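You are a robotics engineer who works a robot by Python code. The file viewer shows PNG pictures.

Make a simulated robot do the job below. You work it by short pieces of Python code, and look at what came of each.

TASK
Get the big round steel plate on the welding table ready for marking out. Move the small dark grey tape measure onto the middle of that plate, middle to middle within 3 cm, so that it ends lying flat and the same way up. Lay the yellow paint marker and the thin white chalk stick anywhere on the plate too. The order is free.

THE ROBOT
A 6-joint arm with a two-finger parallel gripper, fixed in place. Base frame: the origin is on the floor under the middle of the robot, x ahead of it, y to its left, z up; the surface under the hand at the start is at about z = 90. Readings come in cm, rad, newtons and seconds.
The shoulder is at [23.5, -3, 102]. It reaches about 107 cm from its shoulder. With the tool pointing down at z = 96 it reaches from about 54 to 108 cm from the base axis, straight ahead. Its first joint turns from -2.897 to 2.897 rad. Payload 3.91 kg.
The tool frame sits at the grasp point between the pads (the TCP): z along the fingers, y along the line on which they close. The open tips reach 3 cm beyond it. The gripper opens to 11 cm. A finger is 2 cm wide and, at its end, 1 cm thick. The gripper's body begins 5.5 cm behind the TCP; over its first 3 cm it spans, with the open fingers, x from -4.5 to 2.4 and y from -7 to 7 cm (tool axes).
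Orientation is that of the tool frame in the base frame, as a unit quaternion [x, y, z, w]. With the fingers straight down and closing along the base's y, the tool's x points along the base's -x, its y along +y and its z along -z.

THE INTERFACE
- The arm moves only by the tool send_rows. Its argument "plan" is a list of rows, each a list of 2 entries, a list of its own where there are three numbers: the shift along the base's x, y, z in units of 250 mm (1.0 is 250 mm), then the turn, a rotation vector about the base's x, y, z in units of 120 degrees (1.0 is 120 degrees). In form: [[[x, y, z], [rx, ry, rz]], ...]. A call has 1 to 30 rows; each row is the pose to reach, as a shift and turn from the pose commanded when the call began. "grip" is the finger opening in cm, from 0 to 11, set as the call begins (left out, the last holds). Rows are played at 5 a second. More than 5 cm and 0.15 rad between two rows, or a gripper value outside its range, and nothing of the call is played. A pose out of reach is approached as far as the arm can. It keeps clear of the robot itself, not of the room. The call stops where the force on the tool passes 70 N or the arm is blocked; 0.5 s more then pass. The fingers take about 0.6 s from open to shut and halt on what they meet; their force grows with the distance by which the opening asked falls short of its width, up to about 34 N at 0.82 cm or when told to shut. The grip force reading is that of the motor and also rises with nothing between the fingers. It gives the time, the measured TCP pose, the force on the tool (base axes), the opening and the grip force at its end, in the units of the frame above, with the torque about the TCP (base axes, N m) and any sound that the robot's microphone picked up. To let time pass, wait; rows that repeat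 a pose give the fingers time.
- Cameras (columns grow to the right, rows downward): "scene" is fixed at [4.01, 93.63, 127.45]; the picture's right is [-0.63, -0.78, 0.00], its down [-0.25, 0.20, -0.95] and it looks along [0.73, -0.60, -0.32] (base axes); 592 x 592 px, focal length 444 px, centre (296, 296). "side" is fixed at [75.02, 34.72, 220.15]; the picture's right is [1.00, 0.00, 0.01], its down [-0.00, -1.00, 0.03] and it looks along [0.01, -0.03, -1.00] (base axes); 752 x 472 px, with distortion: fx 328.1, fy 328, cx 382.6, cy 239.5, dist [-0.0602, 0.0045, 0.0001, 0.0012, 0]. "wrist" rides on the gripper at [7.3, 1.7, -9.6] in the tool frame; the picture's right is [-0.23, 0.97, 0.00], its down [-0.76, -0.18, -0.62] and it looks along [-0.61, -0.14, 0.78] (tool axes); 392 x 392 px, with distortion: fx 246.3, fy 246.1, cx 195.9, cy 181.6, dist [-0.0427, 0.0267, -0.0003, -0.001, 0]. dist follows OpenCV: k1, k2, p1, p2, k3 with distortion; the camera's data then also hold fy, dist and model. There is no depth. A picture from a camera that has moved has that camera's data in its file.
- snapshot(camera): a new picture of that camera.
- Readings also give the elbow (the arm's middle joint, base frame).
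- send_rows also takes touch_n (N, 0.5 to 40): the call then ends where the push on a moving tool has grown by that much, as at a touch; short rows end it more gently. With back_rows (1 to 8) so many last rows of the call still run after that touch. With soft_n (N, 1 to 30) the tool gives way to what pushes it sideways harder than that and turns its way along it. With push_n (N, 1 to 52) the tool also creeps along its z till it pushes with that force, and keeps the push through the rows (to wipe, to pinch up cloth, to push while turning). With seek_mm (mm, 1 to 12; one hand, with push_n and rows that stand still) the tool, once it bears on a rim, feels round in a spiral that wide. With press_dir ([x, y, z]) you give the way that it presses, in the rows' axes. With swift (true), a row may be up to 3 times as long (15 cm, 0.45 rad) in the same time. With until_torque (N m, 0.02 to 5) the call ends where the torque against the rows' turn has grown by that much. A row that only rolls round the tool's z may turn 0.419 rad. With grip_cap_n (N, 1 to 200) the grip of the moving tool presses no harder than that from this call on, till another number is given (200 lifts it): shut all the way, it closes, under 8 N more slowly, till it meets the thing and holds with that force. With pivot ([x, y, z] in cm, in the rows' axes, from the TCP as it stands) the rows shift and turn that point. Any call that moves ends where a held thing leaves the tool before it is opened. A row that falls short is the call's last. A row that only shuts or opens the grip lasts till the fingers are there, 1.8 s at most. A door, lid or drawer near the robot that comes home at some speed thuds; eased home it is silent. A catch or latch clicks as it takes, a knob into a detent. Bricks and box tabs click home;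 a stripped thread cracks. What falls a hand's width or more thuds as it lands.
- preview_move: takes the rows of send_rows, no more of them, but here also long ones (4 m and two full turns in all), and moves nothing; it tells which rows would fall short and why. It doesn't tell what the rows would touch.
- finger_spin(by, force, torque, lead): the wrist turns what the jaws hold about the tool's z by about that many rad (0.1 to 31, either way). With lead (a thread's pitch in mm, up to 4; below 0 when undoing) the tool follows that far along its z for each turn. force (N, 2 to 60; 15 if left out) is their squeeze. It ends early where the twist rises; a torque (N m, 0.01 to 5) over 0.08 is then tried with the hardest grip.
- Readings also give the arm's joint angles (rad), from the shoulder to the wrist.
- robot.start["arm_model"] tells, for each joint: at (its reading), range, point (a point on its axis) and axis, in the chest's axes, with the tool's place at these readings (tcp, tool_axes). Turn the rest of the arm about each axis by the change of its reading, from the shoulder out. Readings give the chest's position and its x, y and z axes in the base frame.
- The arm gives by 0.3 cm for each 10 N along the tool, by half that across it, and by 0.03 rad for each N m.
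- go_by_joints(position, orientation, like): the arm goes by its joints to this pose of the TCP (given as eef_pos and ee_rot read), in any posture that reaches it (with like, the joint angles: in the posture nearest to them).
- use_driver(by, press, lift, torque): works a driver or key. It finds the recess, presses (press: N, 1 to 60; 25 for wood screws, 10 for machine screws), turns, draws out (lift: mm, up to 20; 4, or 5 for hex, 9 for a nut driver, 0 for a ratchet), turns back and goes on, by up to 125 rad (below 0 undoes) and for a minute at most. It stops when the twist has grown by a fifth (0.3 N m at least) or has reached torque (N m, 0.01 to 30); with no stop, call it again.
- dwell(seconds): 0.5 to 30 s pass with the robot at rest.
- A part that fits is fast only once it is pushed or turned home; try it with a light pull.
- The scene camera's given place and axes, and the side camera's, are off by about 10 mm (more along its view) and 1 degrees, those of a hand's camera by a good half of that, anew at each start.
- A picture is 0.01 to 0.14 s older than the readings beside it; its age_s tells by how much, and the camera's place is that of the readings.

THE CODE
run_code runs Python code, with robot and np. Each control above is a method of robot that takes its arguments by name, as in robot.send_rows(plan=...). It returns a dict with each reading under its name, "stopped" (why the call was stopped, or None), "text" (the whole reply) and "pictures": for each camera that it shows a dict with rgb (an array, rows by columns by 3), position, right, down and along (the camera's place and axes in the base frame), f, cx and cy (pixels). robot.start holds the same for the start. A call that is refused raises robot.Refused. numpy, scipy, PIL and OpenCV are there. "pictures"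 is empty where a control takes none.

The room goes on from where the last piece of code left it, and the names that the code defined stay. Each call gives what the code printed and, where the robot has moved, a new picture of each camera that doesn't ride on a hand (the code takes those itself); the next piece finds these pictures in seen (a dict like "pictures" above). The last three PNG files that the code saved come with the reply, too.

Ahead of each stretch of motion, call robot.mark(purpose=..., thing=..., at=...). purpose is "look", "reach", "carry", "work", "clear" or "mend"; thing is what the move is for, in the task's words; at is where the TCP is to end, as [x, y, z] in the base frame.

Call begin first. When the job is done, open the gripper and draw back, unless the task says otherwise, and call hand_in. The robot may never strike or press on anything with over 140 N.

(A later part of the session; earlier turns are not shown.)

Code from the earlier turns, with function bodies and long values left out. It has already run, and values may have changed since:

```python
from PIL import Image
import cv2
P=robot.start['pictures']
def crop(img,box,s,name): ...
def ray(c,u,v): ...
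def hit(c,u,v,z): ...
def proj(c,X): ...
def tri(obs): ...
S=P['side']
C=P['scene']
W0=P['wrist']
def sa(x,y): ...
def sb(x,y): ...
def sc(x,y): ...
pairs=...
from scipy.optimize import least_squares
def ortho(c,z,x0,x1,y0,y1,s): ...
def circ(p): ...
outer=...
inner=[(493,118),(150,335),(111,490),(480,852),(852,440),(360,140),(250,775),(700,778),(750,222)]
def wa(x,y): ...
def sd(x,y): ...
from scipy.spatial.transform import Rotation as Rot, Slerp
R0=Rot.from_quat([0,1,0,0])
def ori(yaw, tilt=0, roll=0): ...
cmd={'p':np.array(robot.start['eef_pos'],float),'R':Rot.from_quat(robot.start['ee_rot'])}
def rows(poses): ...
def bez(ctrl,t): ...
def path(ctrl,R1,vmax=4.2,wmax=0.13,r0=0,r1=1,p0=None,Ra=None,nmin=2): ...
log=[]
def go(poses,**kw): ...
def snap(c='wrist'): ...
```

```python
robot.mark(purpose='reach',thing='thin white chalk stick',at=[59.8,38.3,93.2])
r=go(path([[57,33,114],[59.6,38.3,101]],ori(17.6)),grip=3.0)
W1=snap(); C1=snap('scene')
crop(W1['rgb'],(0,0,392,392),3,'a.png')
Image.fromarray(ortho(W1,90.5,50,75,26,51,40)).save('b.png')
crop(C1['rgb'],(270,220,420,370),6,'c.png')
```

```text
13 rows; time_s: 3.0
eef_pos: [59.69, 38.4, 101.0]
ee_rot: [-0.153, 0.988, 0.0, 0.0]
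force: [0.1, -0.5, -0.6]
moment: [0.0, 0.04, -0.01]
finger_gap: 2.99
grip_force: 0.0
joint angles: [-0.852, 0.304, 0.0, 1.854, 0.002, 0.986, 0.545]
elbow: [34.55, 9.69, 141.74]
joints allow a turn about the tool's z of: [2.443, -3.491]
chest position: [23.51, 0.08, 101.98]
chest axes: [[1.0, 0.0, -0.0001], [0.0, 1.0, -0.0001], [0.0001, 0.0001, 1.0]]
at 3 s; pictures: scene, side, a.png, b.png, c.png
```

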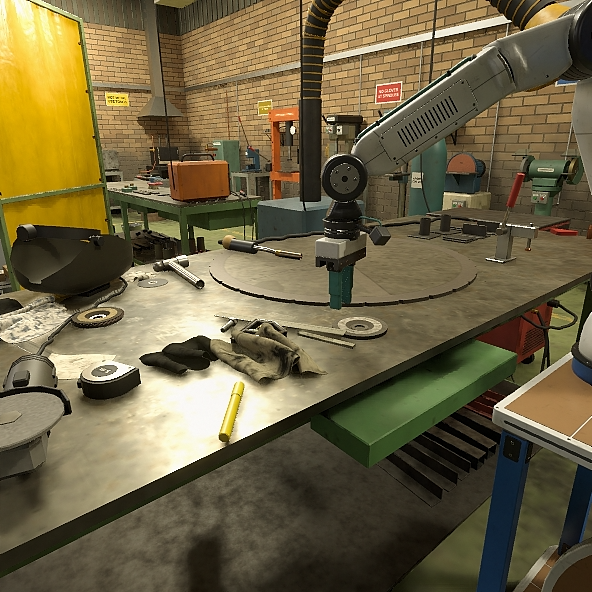

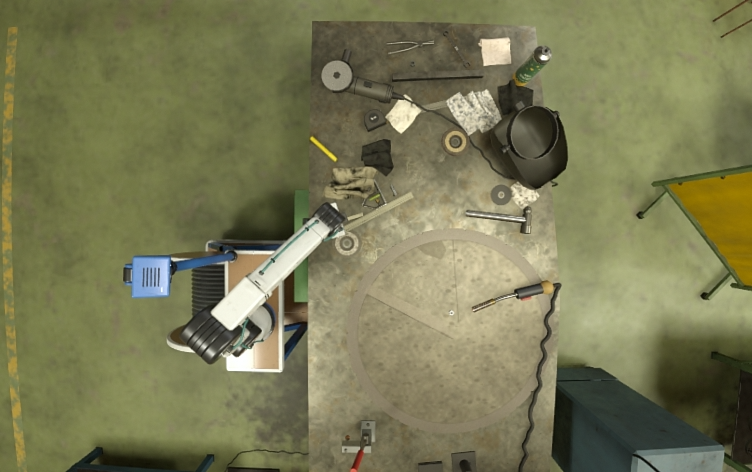

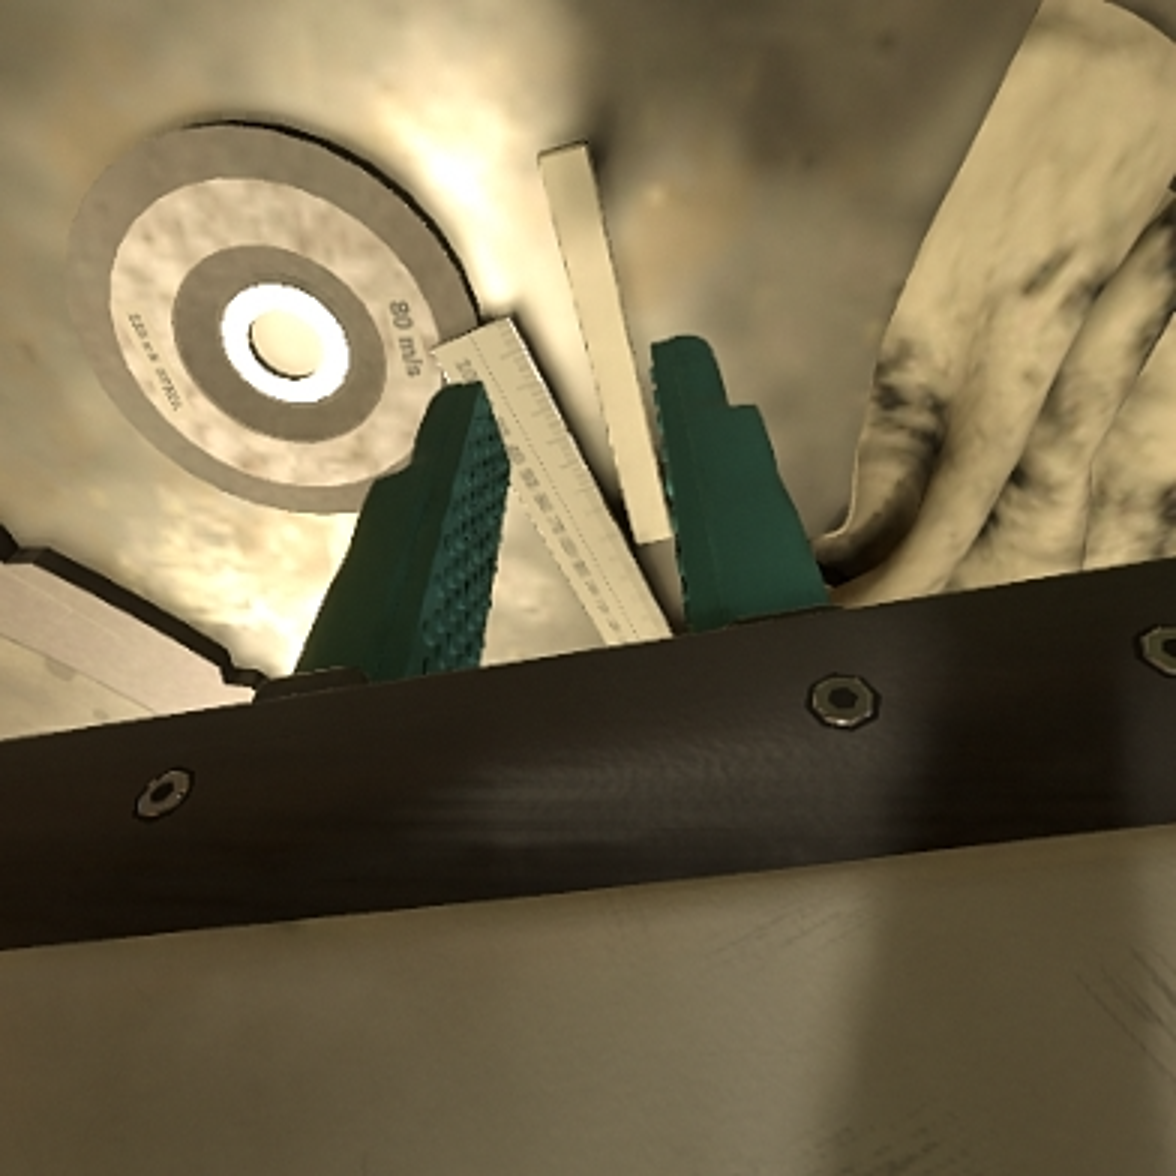

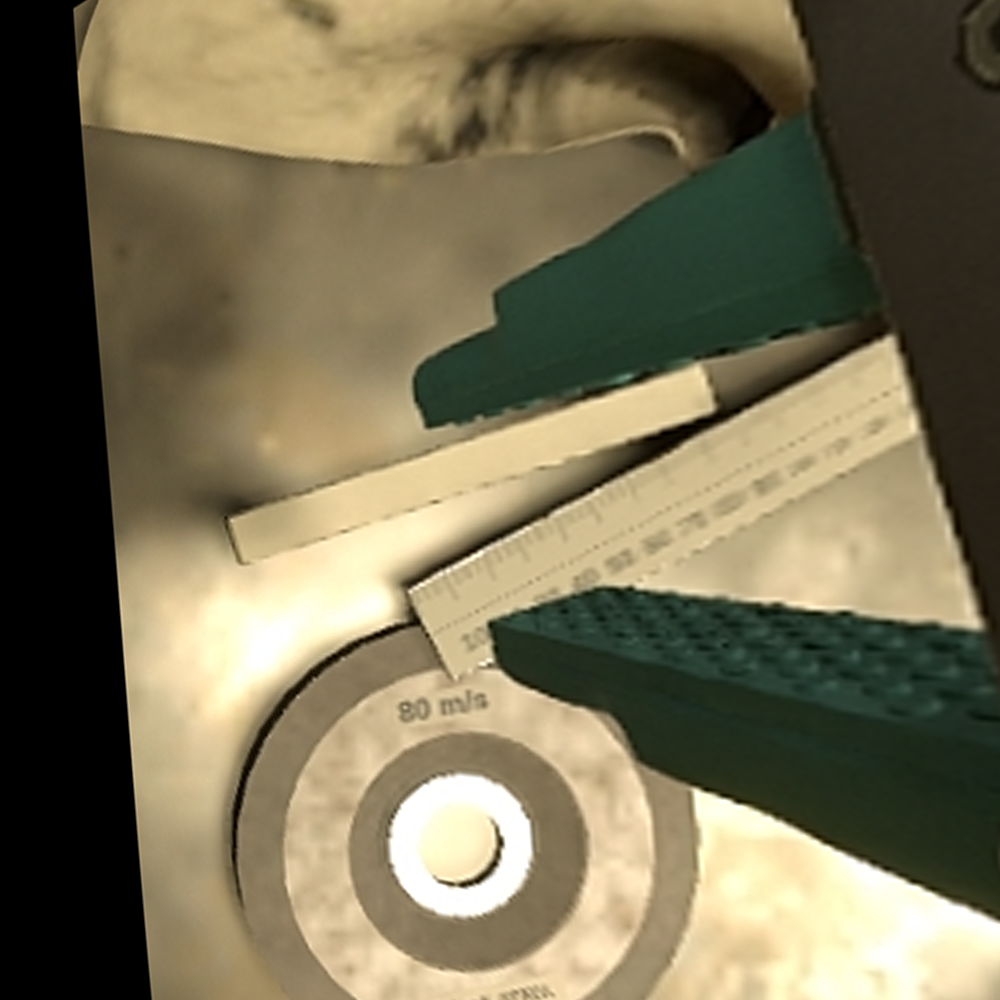

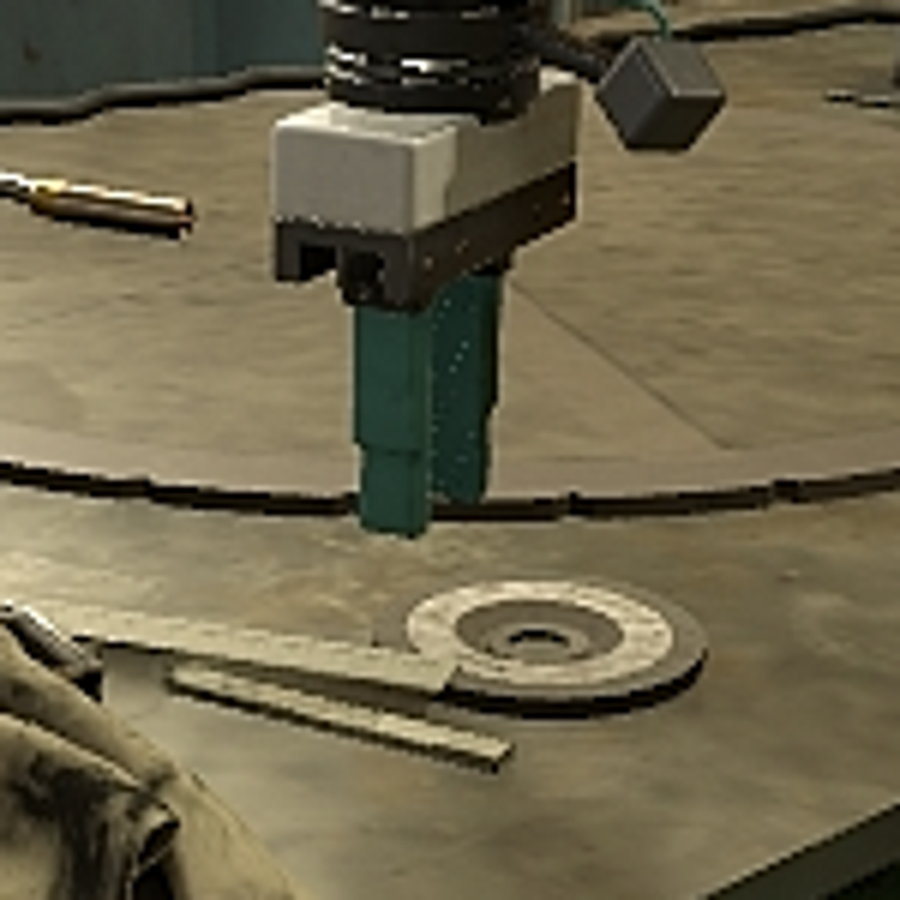

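```python
def tag(c,r):
    c['tp']=np.array(r['eef_pos'],float); c['tR']=Rot.from_quat(r['ee_rot']); c['name']='wrist'; return c
tag(W0,robot.start); tag(W1,log[-1]); S['name']='side'; C['name']='scene'
def axes(c): return np.stack([c['right'],c['down'],c['along']],1)
Rtc=W0['tR'].as_matrix().T@axes(W0); ptc=W0['tR'].inv().apply(W0['position']-W0['tp'])
print(ptc, W1['tR'].inv().apply(W1['position']-W1['tp']))
def w3(c,x,y): return (c,(x+.5)/3-.5,(y+.5)/3-.5)
def cr(c,box,s): return lambda x,y:(c,box[0]+(x+.5)/s-.5,box[1]+(y+.5)/s-.5)
se=cr(C,(270,220),6); sf=cr(C,(440,40),5)
def T(c,p): return c['tp']+c['tR'].apply(p)
known=[(w3(W0,881,296),T(W0,[1,5.5,3])),(w3(W0,879,398),T(W0,[-1,5.5,3])),(w3(W0,284,423),T(W0,[1,-5.5,3])),(w3(W0,326,497),T(W0,[-1,-5.5,3])),
(w3(W1,652,345),T(W1,[1,1.5,3])),(w3(W1,482,381),T(W1,[1,-1.5,3])),(w3(W1,511,466),T(W1,[-1,-1.5,3])),
(se(389,533),T(W1,[0,2.5,3])),(se(453,500),T(W1,[0,-1.5,3])),(sf(203,857),T(W0,[0,6.5,3])),(sf(350,832),T(W0,[0,-5.5,3]))]
for (c,u,v),X in known: print(c['name'],np.array([u,v]),proj(c,X)[0]-[u,v])
pts={k:list(v) for k,v in pairs.items()}
pts['ch0']=[sa(195,805),se(503,748),w3(W1,562,151)]
pts['ch1']=[sa(377,746),se(181,670),w3(W1,655,541)]
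pts['disc']=[sa(281,920),se(540,627),w3(W1,280,335),w3(W0,1143,311)]
pts.pop('disc')
pts['hole']=[sa(281,920),se(537,643),w3(W1,283,344),w3(W0,1138,318)]
pts['rule0']=[sa(260,823),se(443,692),w3(W1,510,318)]
pts['rule1']=[sa(278,850),se(463,662),w3(W1,431,350)]
pts['line0']=[wa(762,519),sb(150,335),sd(806,338)]
pts['line1']=[sb(494,515),sd(612,190)]
IDX={'scene':0,'side':1,'wrist':2}
def corr(c,q):
    d=q[6*IDX[c['name']]:][:6]; A=axes(c); n=dict(c)
    n['position']=c['position']+A@d[:3]; B=A@Rot.from_rotvec(d[3:]).as_matrix()
    n['right'],n['down'],n['along']=B.T; return n
sig=np.array([.7,.7,1.2,.012,.012,.012]*2+[.4,.4,.6,.007,.007,.007])
extra=lambda X:[(X['ch0'][2]-X['ch1'][2])/.03,(X['line0'][2]-X['line1'][2])/.03,(X['mk0'][2]-X['mk1'][2])/.2]
def bundle():
    global Q,XP
    ks=list(pts); x0=np.r_[np.zeros(18),np.concatenate([tri(pts[k])[0] for k in ks])]
    def f(x):
        q=x[:18]; X=dict(zip(ks,x[18:].reshape(-1,3))); res=list(q/sig)
        for (c,u,v),Y in known: res+=list((proj(corr(c,q),Y)[0]-[u,v])/(1.2 if c['name']=='wrist' else .6))
        for k in ks:
            for c,u,v in pts[k]: res+=list((proj(corr(c,q),X[k])[0]-[u,v])/(.9 if c['name']=='wrist' else .5))
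        return np.array(res+extra(X))
    s=least_squares(f,x0,loss='soft_l1',f_scale=2); Q=s.x[:18]; XP=dict(zip(ks,s.x[18:].reshape(-1,3)))
    sd_=np.sqrt(np.diag(np.linalg.inv(s.jac.T@s.jac)))[18:].reshape(-1,3)
    print((Q/sig).reshape(3,6),'rms',np.sqrt(np.mean(s.fun**2)))
    for k,e in zip(ks,sd_): print(k,XP[k],'+-',e,np.array([np.linalg.norm(proj(corr(c,Q),XP[k])[0]-[u,v]) for c,u,v in pts[k]]))
bundle()
```

```text
[ 7.25  1.77 -9.54] [ 7.22  1.7  -9.53]
wrist [293.33  98.33] [-3.09 14.55]
wrist [292.67 132.33] [-2.46 12.35]
wrist [ 94.33 140.67] [ 6.97 12.02]
wrist [108.33 165.33] [ 7.08 13.13]
wrist [217.   114.67] [ 0.52 12.76]
wrist [160.33 126.67] [ 5.35 11.7 ]
wrist [170. 155.] [ 5.39 11.38]
scene [334.42 308.42] [-4.32  6.38]
scene [345.08 302.92] [-4.75  5.51]
scene [480.2 211. ] [-1.7   7.73]
scene [509.6 206. ] [-1.16  7.11]
[[-1.01  0.65 -0.78 -0.5  -0.2   1.31]
 [-0.08 -0.12 -0.22  0.22  0.13 -0.84]
 [ 0.28  1.36  1.18 -0.36  0.51 -0.62]] rms 0.611349593806092
nut [104.19   2.89  91.41] +- [0.43 0.32 0.32] [0.38 0.31]
tape [72.3  78.79 93.31] +- [0.29 0.24 0.23] [0.23 0.09]
mk0 [47.91 71.52 90.98] +- [0.25 0.17 0.21] [0.09 0.04]
mk1 [57.83 62.8  91.02] +- [0.22 0.17 0.2 ] [0.14 0.06]
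ch0 [56.74 37.72 90.61] +- [0.08 0.07 0.14] [0.53 0.46 0.21]
ch1 [68.39 41.56 90.61] +- [0.15 0.09 0.14] [0.36 0.32 0.31]
torch [112.5    4.11  92.26] +- [0.47 0.34 0.35] [0.31 0.25]
ham [109.63  42.36  91.34] +- [0.36 0.29 0.29] [0.06 0.04]
ruleend [88.17 49.83 90.42] +- [0.28 0.24 0.23] [0.68 0.36]
hole [62.47 30.   90.19] +- [0.13 0.13 0.16] [0.55 0.37 0.15 0.52]
rule0 [60.88 36.52 90.83] +- [0.11 0.09 0.17] [0.19 0.48 0.65]
rule1 [61.96 34.41 90.94] +- [0.12 0.1  0.17] [0.77 0.24 0.18]
line0 [70.44 10.06 90.91] +- [0.22 0.18 0.22] [0.4  0.58 0.37]
line1 [105.36  -7.92  90.91] +- [0.46 0.33 0.22] [0.06 0.05]
at 3 s; pictures: none, as the robot has not moved
```

```python
d=XP['ch1']-XP['ch0']; d[2]=0; d/=np.linalg.norm(d); n=np.array([-d[1],d[0],0]); yawc=np.degrees(np.arctan2(d[1],d[0]))
g=XP['ch0']+3.1*d+0.2*n; print(g,yawc)
robot.mark(purpose='reach',thing='thin white chalk stick',at=[g[0],g[1],93.2])
r=go(path([[g[0]-.05,g[1]-.05,94.5]],ori(yawc),vmax=2.5),grip=2.4)
W2=tag(snap(),r); C2=snap('scene')
crop(W2['rgb'],(100,40,300,240),5,'a.png')
crop(C2['rgb'],(290,280,400,370),8,'b.png')
print((proj(corr(W2,Q),[XP['ch0'],XP['ch1'],XP['rule0']])-[100,40]+.5)*5)
```

```text
[59.62 38.88 90.61] 18.24287659209172
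4 rows; time_s: 4.2
eef_pos: [59.44, 38.74, 94.3]
ee_rot: [-0.157, 0.988, 0.0, -0.001]
force: [0.6, 0.7, 0.7]
moment: [-0.02, 0.03, -0.01]
finger_gap: 2.4
grip_force: 0.1
joint angles: [-0.862, 0.391, 0.0, 1.902, 0.0, 0.852, 0.546]
elbow: [36.44, 12.3, 140.23]
joints allow a turn about the tool's z of: [2.443, -3.491]
chest position: [23.51, 0.08, 101.98]
chest axes: [[1.0, 0.0, -0.0001], [0.0, 1.0, -0.0001], [0.0001, 0.0001, 1.0]]
[[365.59 206.79]
 [578.33 968.86]
 [252.94 555.14]]
at 4 s; pictures: scene, side, a.png, b.png
```

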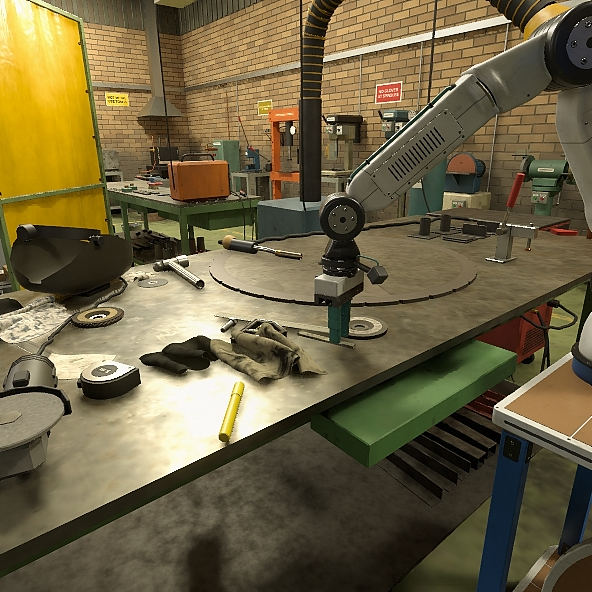

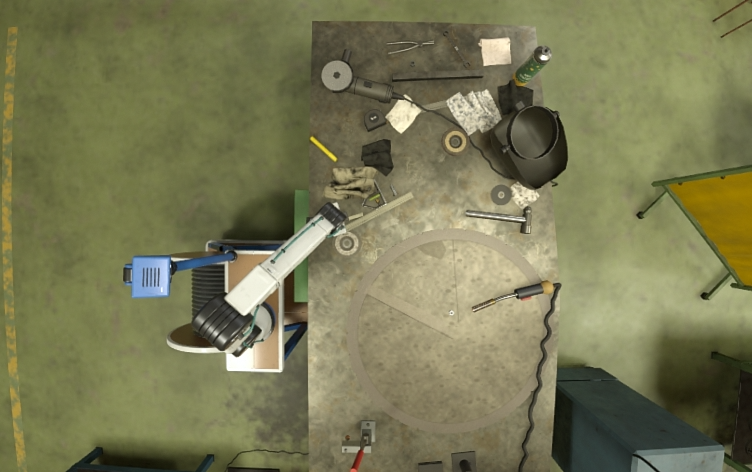

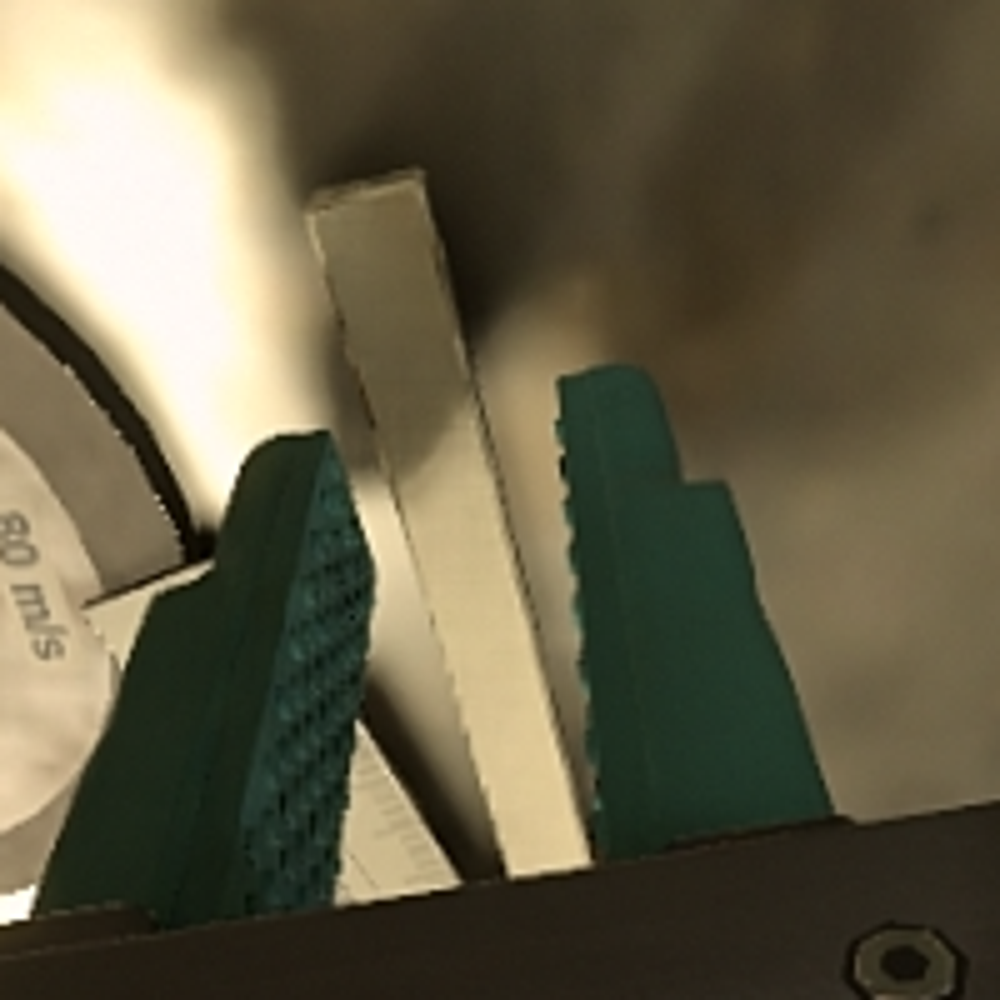

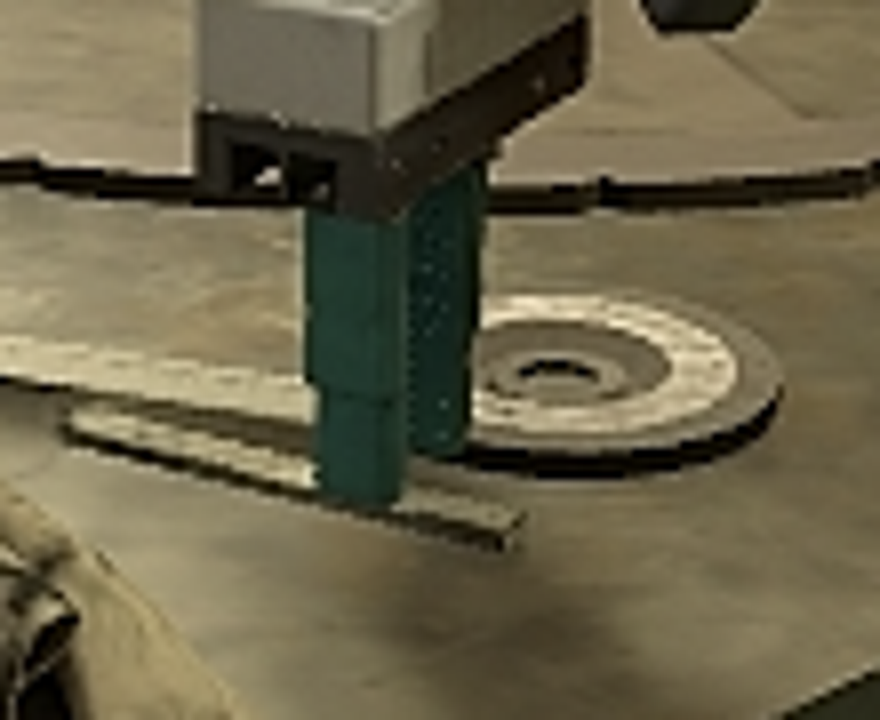

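```python
p=cmd['p'].copy()
r=go([(p+[0,0,-.5],cmd['R']),(p+[0,0,-.95],cmd['R']),(p+[0,0,-1.2],cmd['R'])],touch_n=3)
W3=tag(snap(),r); C3=snap('scene')
crop(W3['rgb'],(100,40,300,240),5,'a.png')
crop(C3['rgb'],(290,280,400,370),8,'b.png')
```

```text
3 rows; time_s: 5.3
eef_pos: [59.63, 38.88, 93.24]
ee_rot: [-0.157, 0.988, 0.0, -0.001]
force: [-0.6, -0.2, 0.6]
moment: [0.01, -0.02, 0.0]
finger_gap: 2.4
grip_force: 0.1
joint angles: [-0.859, 0.408, 0.0, 1.908, 0.002, 0.827, 0.543]
elbow: [36.94, 12.68, 139.76]
joints allow a turn about the tool's z of: [2.443, -3.491]
chest position: [23.51, 0.08, 101.98]
chest axes: [[1.0, 0.0, -0.0001], [0.0, 1.0, -0.0001], [0.0001, 0.0001, 1.0]]
at 5 s; pictures: scene, side, a.png, b.png
```

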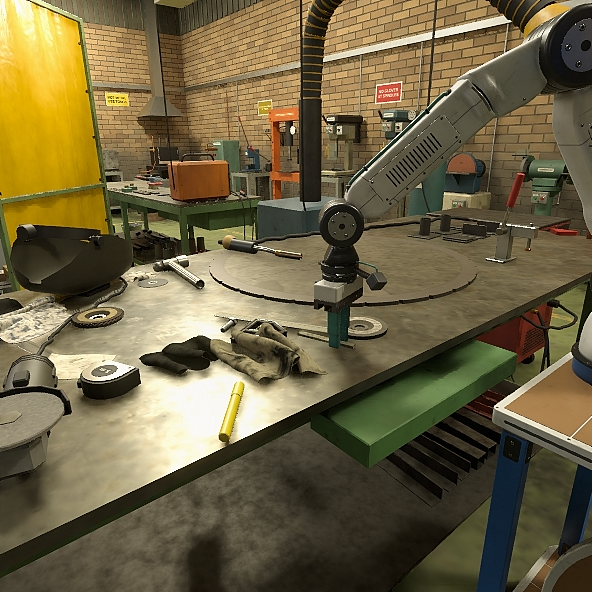

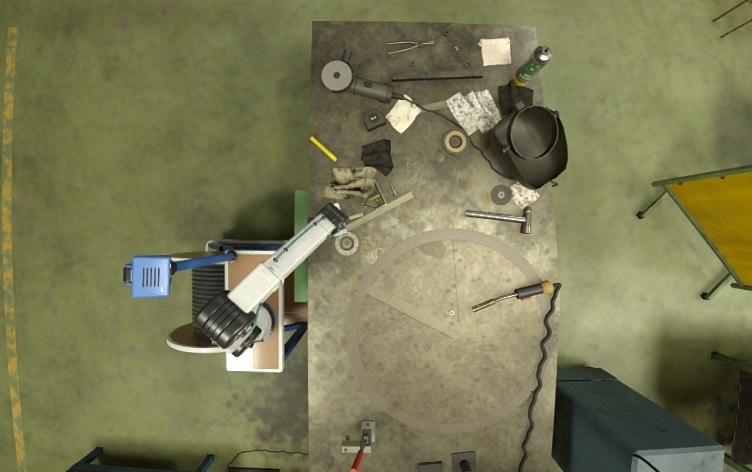

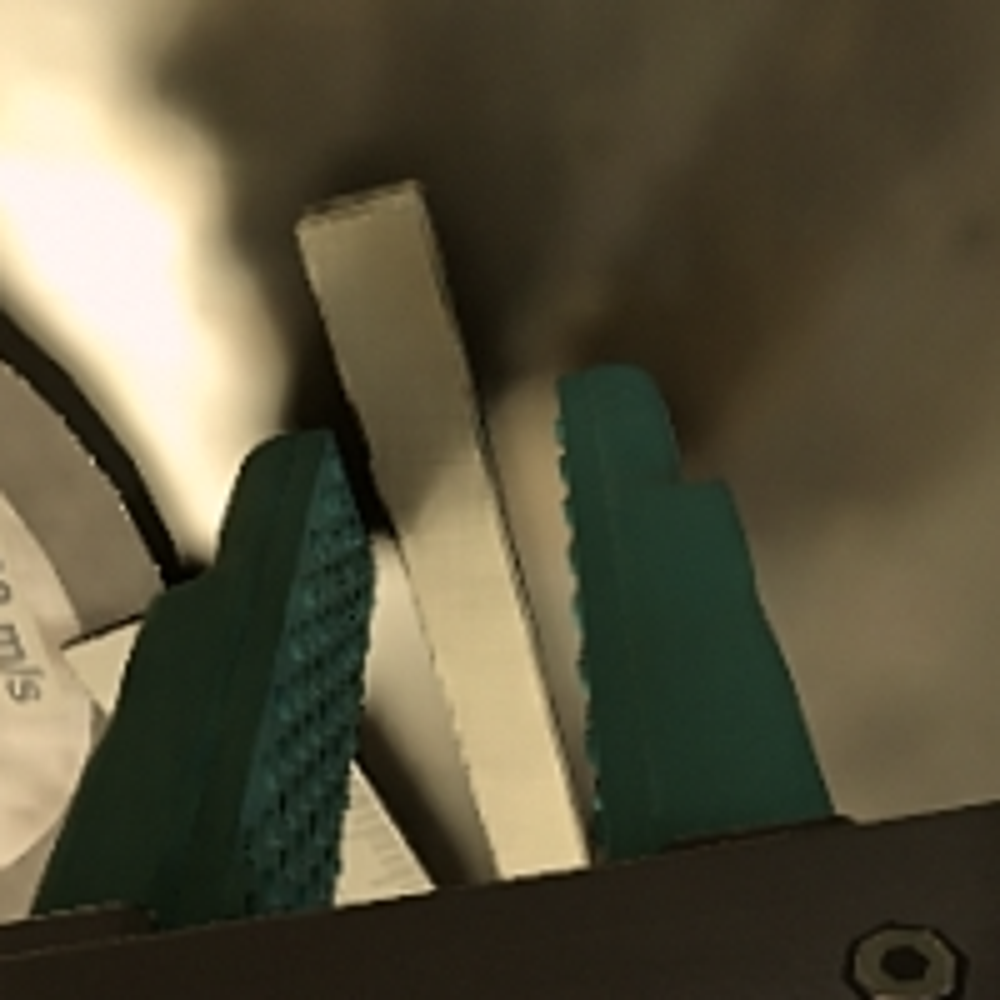

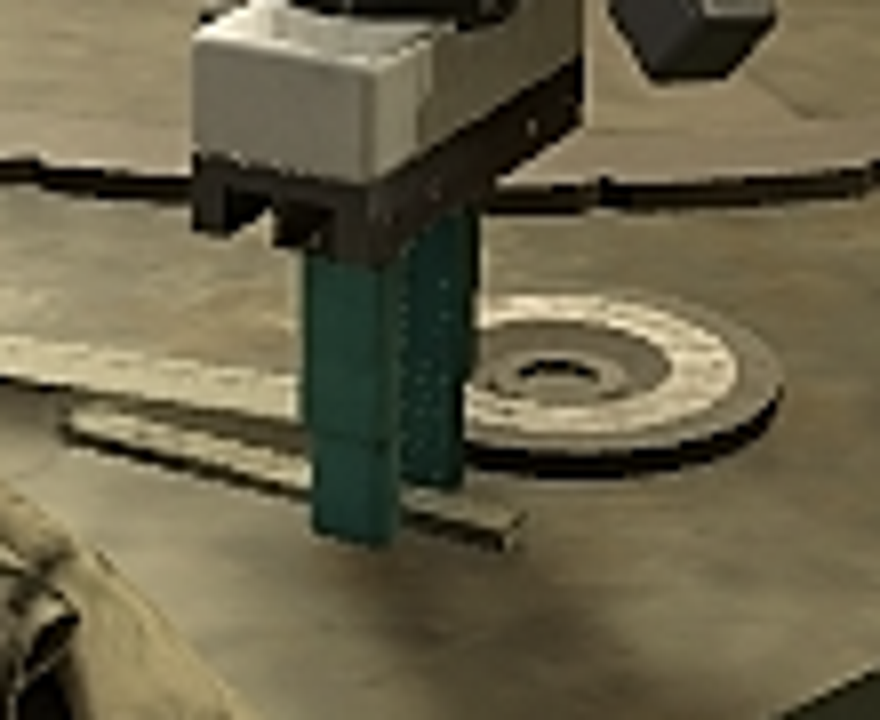

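```python
r=go([(cmd['p']+[0,0,-.14]-.12*n,cmd['R'])],grip=0,grip_cap_n=12)
W4=tag(snap(),r)
crop(W4['rgb'],(100,40,300,240),5,'a.png')
```

```text
1 rows; time_s: 6.5
eef_pos: [59.65, 38.83, 93.17]
ee_rot: [-0.157, 0.988, 0.0, -0.002]
force: [0.3, 0.3, 0.7]
moment: [-0.02, 0.02, 0.0]
finger_gap: 1.29
grip_force: 3.6
joint angles: [-0.857, 0.408, 0.0, 1.909, 0.002, 0.827, 0.541]
elbow: [37.2, 12.92, 139.77]
joints allow a turn about the tool's z of: [2.443, -3.491]
chest position: [23.51, 0.08, 101.98]
chest axes: [[1.0, 0.0, -0.0001], [0.0, 1.0, -0.0001], [0.0001, 0.0001, 1.0]]
at 6 s; pictures: scene, side, a.png
```

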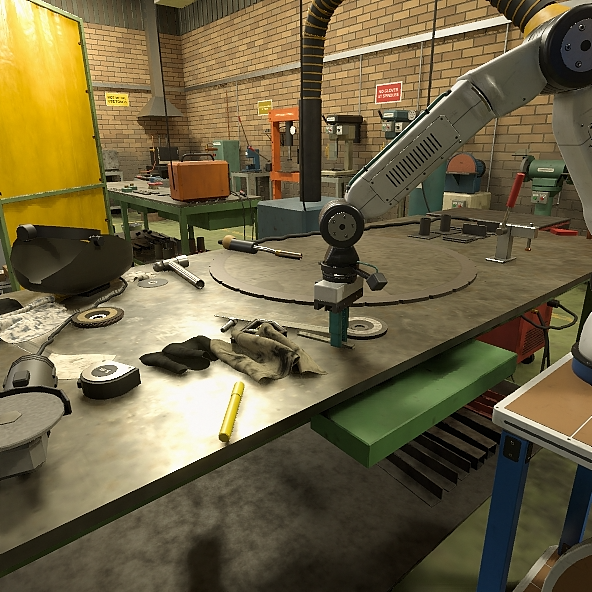

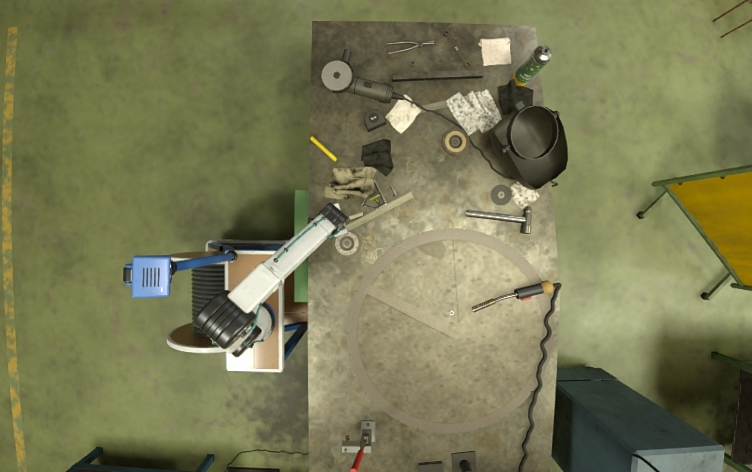

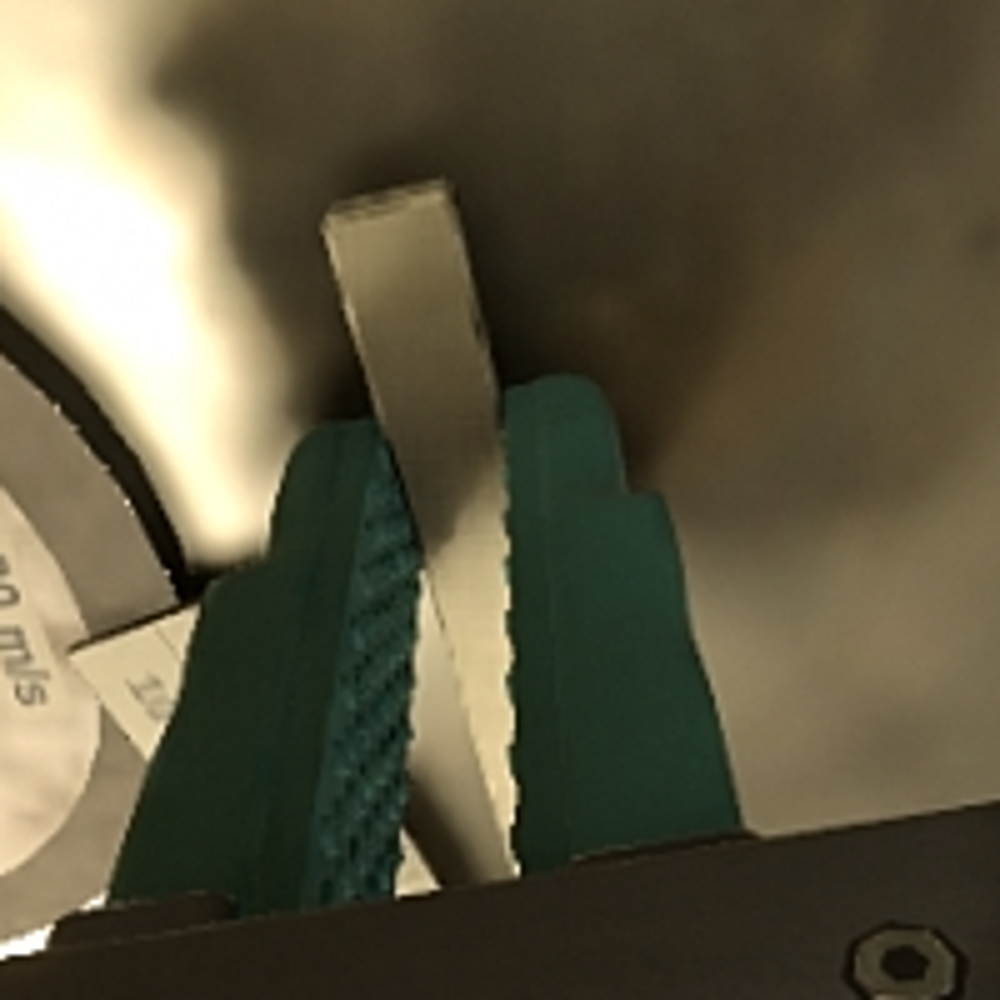

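```python
s=robot.snapshot(camera='wrist'); print(s['text'])
if s.get('grip_force',99)>7:
    robot.mark(purpose='carry',thing='thin white chalk stick',at=[78,4,94.1])
    p=cmd['p'].copy()
    ps=path([p+[0,0,13],[78,4,105],[78,4,95.3]],ori(8),vmax=3.8)
    print(np.array([a for a,b in ps]))
    r=go(ps)
    W5=tag(snap(),r); C5=snap('scene')
    crop(W5['rgb'],(0,0,392,392),3,'a.png')
    crop(C5['rgb'],(330,220,440,310),8,'b.png')
```

```text
taken
[[ 59.63  38.68  93.86]
 [ 59.88  38.2   95.75]
 [ 60.71  36.62  98.05]
 [ 62.06  34.08  99.94]
 [ 63.61  31.16 101.21]
 [ 65.22  28.12 102.03]
 [ 66.86  25.02 102.52]
 [ 68.52  21.9  102.73]
 [ 70.17  18.77 102.7 ]
 [ 71.83  15.65 102.41]
 [ 73.46  12.56 101.85]
 [ 75.06   9.54 100.93]
 [ 76.54   6.76  99.54]
 [ 77.58   4.79  97.7 ]
 [ 77.97   4.06  95.96]
 [ 78.     4.    95.3 ]]
16 rows; time_s: 10.1
eef_pos: [77.83, 4.03, 95.21]
ee_rot: [-0.071, 0.997, 0.001, -0.002]
force: [0.5, -0.1, -0.2]
moment: [0.0, 0.01, 0.01]
finger_gap: 1.24
grip_force: 10.3
joint angles: [-0.129, 0.374, 0.0, 1.904, 0.003, 0.866, -0.016]
elbow: [42.87, -0.49, 140.4]
joints allow a turn about the tool's z of: [2.967, -2.967]
chest position: [23.51, 0.07, 101.98]
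chest axes: [[1.0, 0.0, -0.0001], [0.0, 1.0, 0.0], [0.0001, 0.0, 1.0]]
at 10 s; pictures: scene, side, a.png, b.png
```

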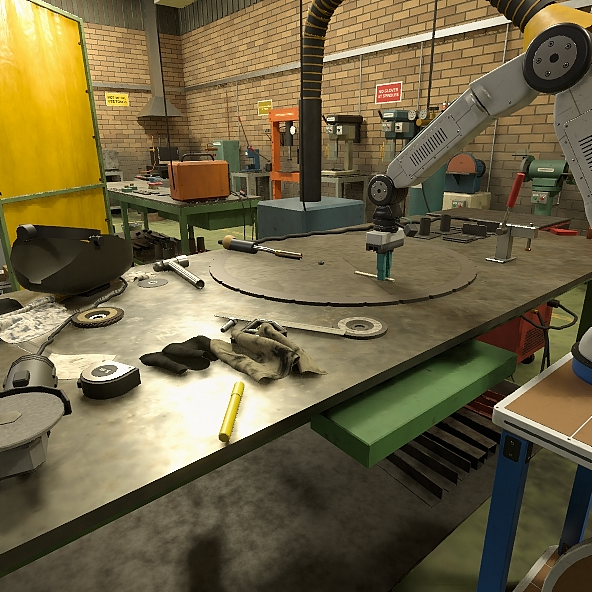

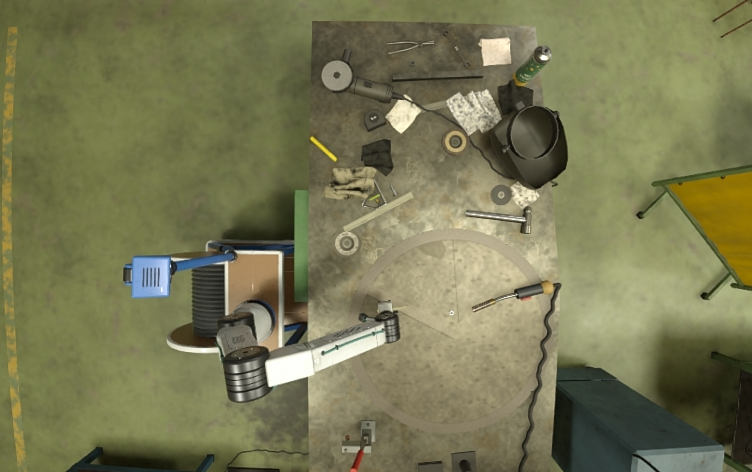

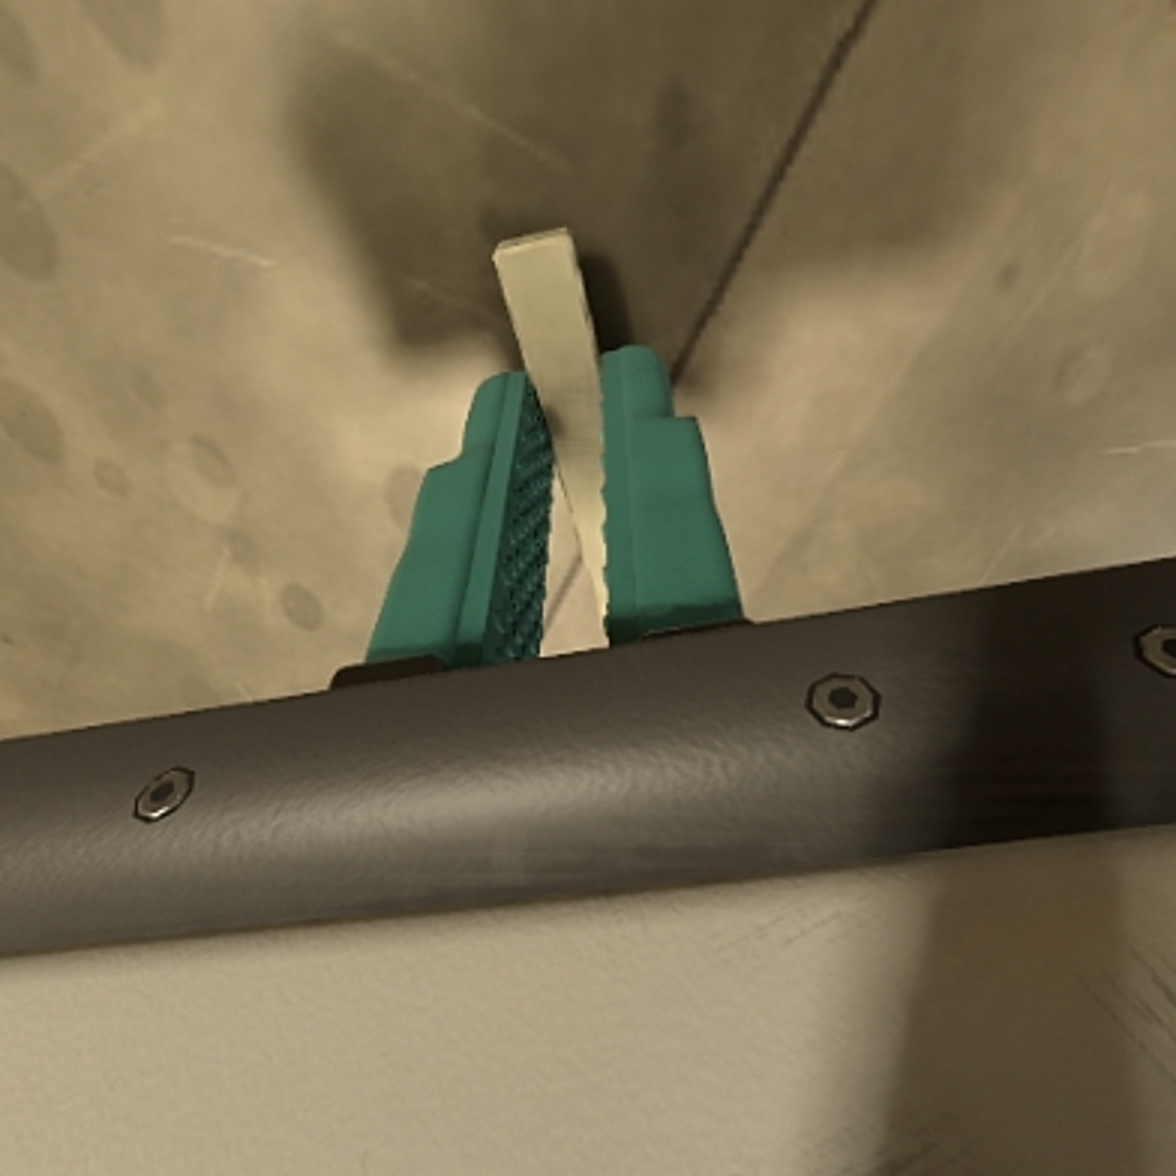

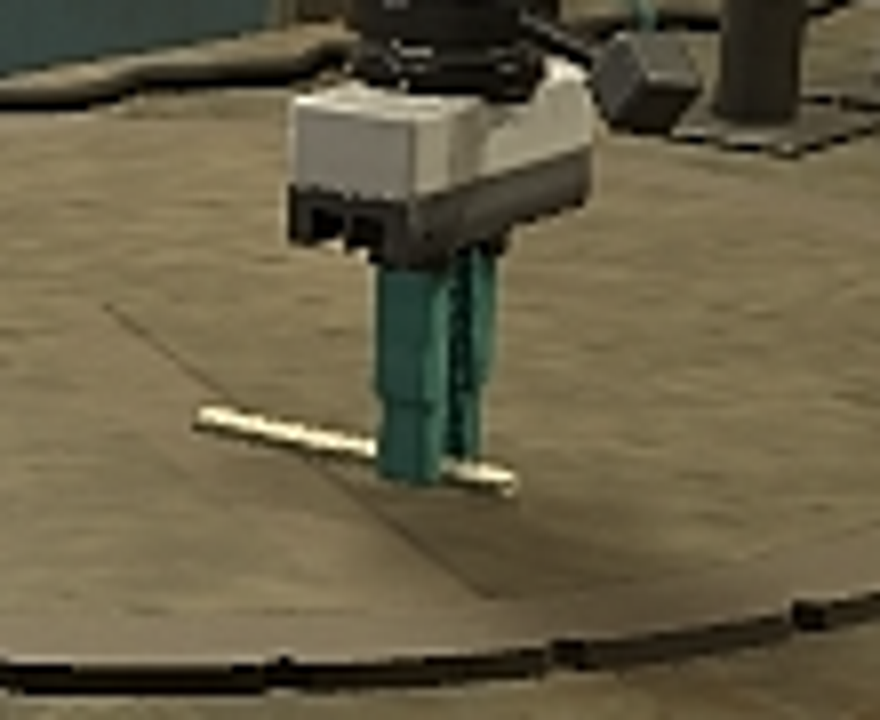

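```python
p=cmd['p'].copy()
r=go([(p+[0,0,-z],cmd['R']) for z in (.45,.8,1.0,1.15,1.3,1.45,1.6)],touch_n=2)
```

```text
7 rows; time_s: 11.7
eef_pos: [78.16, 4.06, 94.19]
ee_rot: [-0.071, 0.997, 0.0, -0.002]
force: [-0.7, -0.2, -0.5]
moment: [0.01, 0.0, 0.0]
finger_gap: 1.24
grip_force: 10.6
joint angles: [-0.127, 0.391, 0.0, 1.909, 0.003, 0.843, -0.016]
elbow: [43.31, -0.45, 140.25]
joints allow a turn about the tool's z of: [2.967, -2.967]
chest position: [23.51, 0.07, 101.98]
chest axes: [[1.0, 0.0, -0.0001], [0.0, 1.0, 0.0], [0.0001, 0.0, 1.0]]
stopped in row 6: the force on the tool changed by as much as was asked; the commanded pose now lies on the row's line, as far along as the tool got
at 12 s; pictures: scene, side
```

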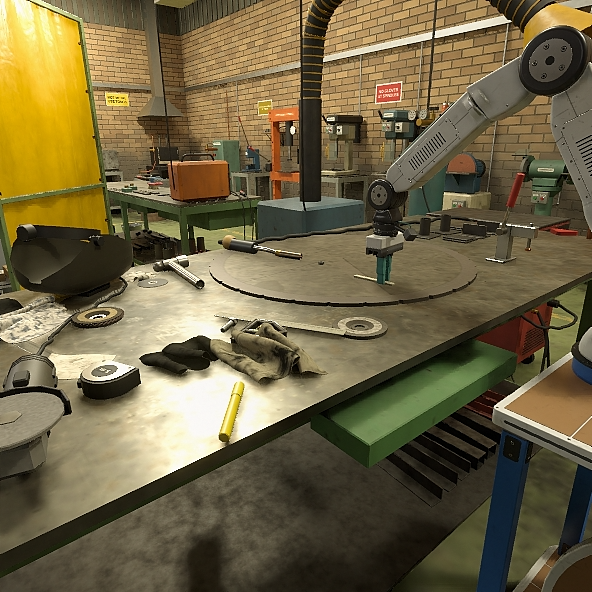

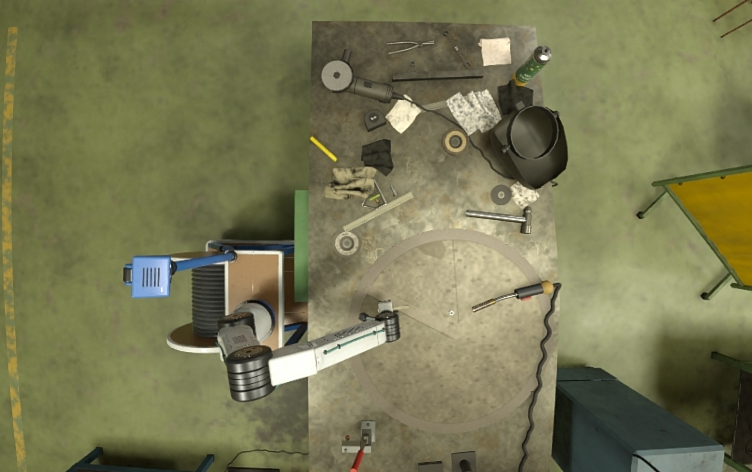

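```python
cmd['p']=np.array([78,4,94.19]); cmd['R']=ori(8)
robot.mark(purpose='clear',thing='thin white chalk stick',at=[78,4,94.2])
r=go([(cmd['p'],cmd['R'])],grip=4.2)
mc=(XP['mk0']+XP['mk1'])/2; dm=XP['mk1']-XP['mk0']; yawm=np.degrees(np.arctan2(dm[1],dm[0]))
robot.mark(purpose='reach',thing='yellow paint marker',at=[mc[0],mc[1],93.25])
p=cmd['p'].copy()
ps=path([p+[0,0,16],[mc[0],mc[1],108],[mc[0],mc[1],97.5]],ori(yawm),r0=.05,r1=.95)
r=go(ps)
W6=tag(snap(),r); C6=snap('scene')
crop(W6['rgb'],(0,0,392,392),3,'a.png')
crop(C6['rgb'],(180,340,290,450),8,'b.png')
print((proj(corr(W6,Q),[XP['mk0'],XP['mk1'],mc])+.5)*3)
```

```text
1 rows; time_s: 12.5
eef_pos: [78.17, 4.06, 94.17]
ee_rot: [-0.071, 0.997, 0.0, -0.002]
force: [-0.6, -0.4, -0.7]
mean force: [-0.28, 0.05, 0.0]
moment: [0.01, 0.02, 0.01]
finger_gap: 4.25
grip_force: 0.1
joint angles: [-0.127, 0.391, 0.0, 1.909, 0.003, 0.843, -0.016]
elbow: [43.31, -0.45, 140.25]
joints allow a turn about the tool's z of: [2.967, -2.967]
chest position: [23.51, 0.07, 101.98]
chest axes: [[1.0, 0.0, -0.0001], [0.0, 1.0, 0.0], [0.0001, 0.0, 1.0]]
21 rows; time_s: 17.2
eef_pos: [52.87, 67.17, 97.37]
ee_rot: [0.353, 0.936, 0.001, -0.001]
force: [-1.0, -0.3, -0.6]
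moment: [-0.01, -0.02, 0.02]
finger_gap: 4.25
grip_force: 0.0
joint angles: [-1.175, 0.815, 0.0, 1.1, 0.002, 1.227, 1.895]
elbow: [36.63, 28.59, 128.19]
joints allow a turn about the tool's z of: [1.047, -4.887]
chest position: [23.51, 0.09, 101.98]
chest axes: [[1.0, 0.0, -0.0001], [0.0, 1.0, -0.0002], [0.0001, 0.0002, 1.0]]
[[492.13 -20.23]
 [634.64 560.87]
 [580.29 338.27]]
at 17 s; pictures: scene, side, a.png, b.png
```

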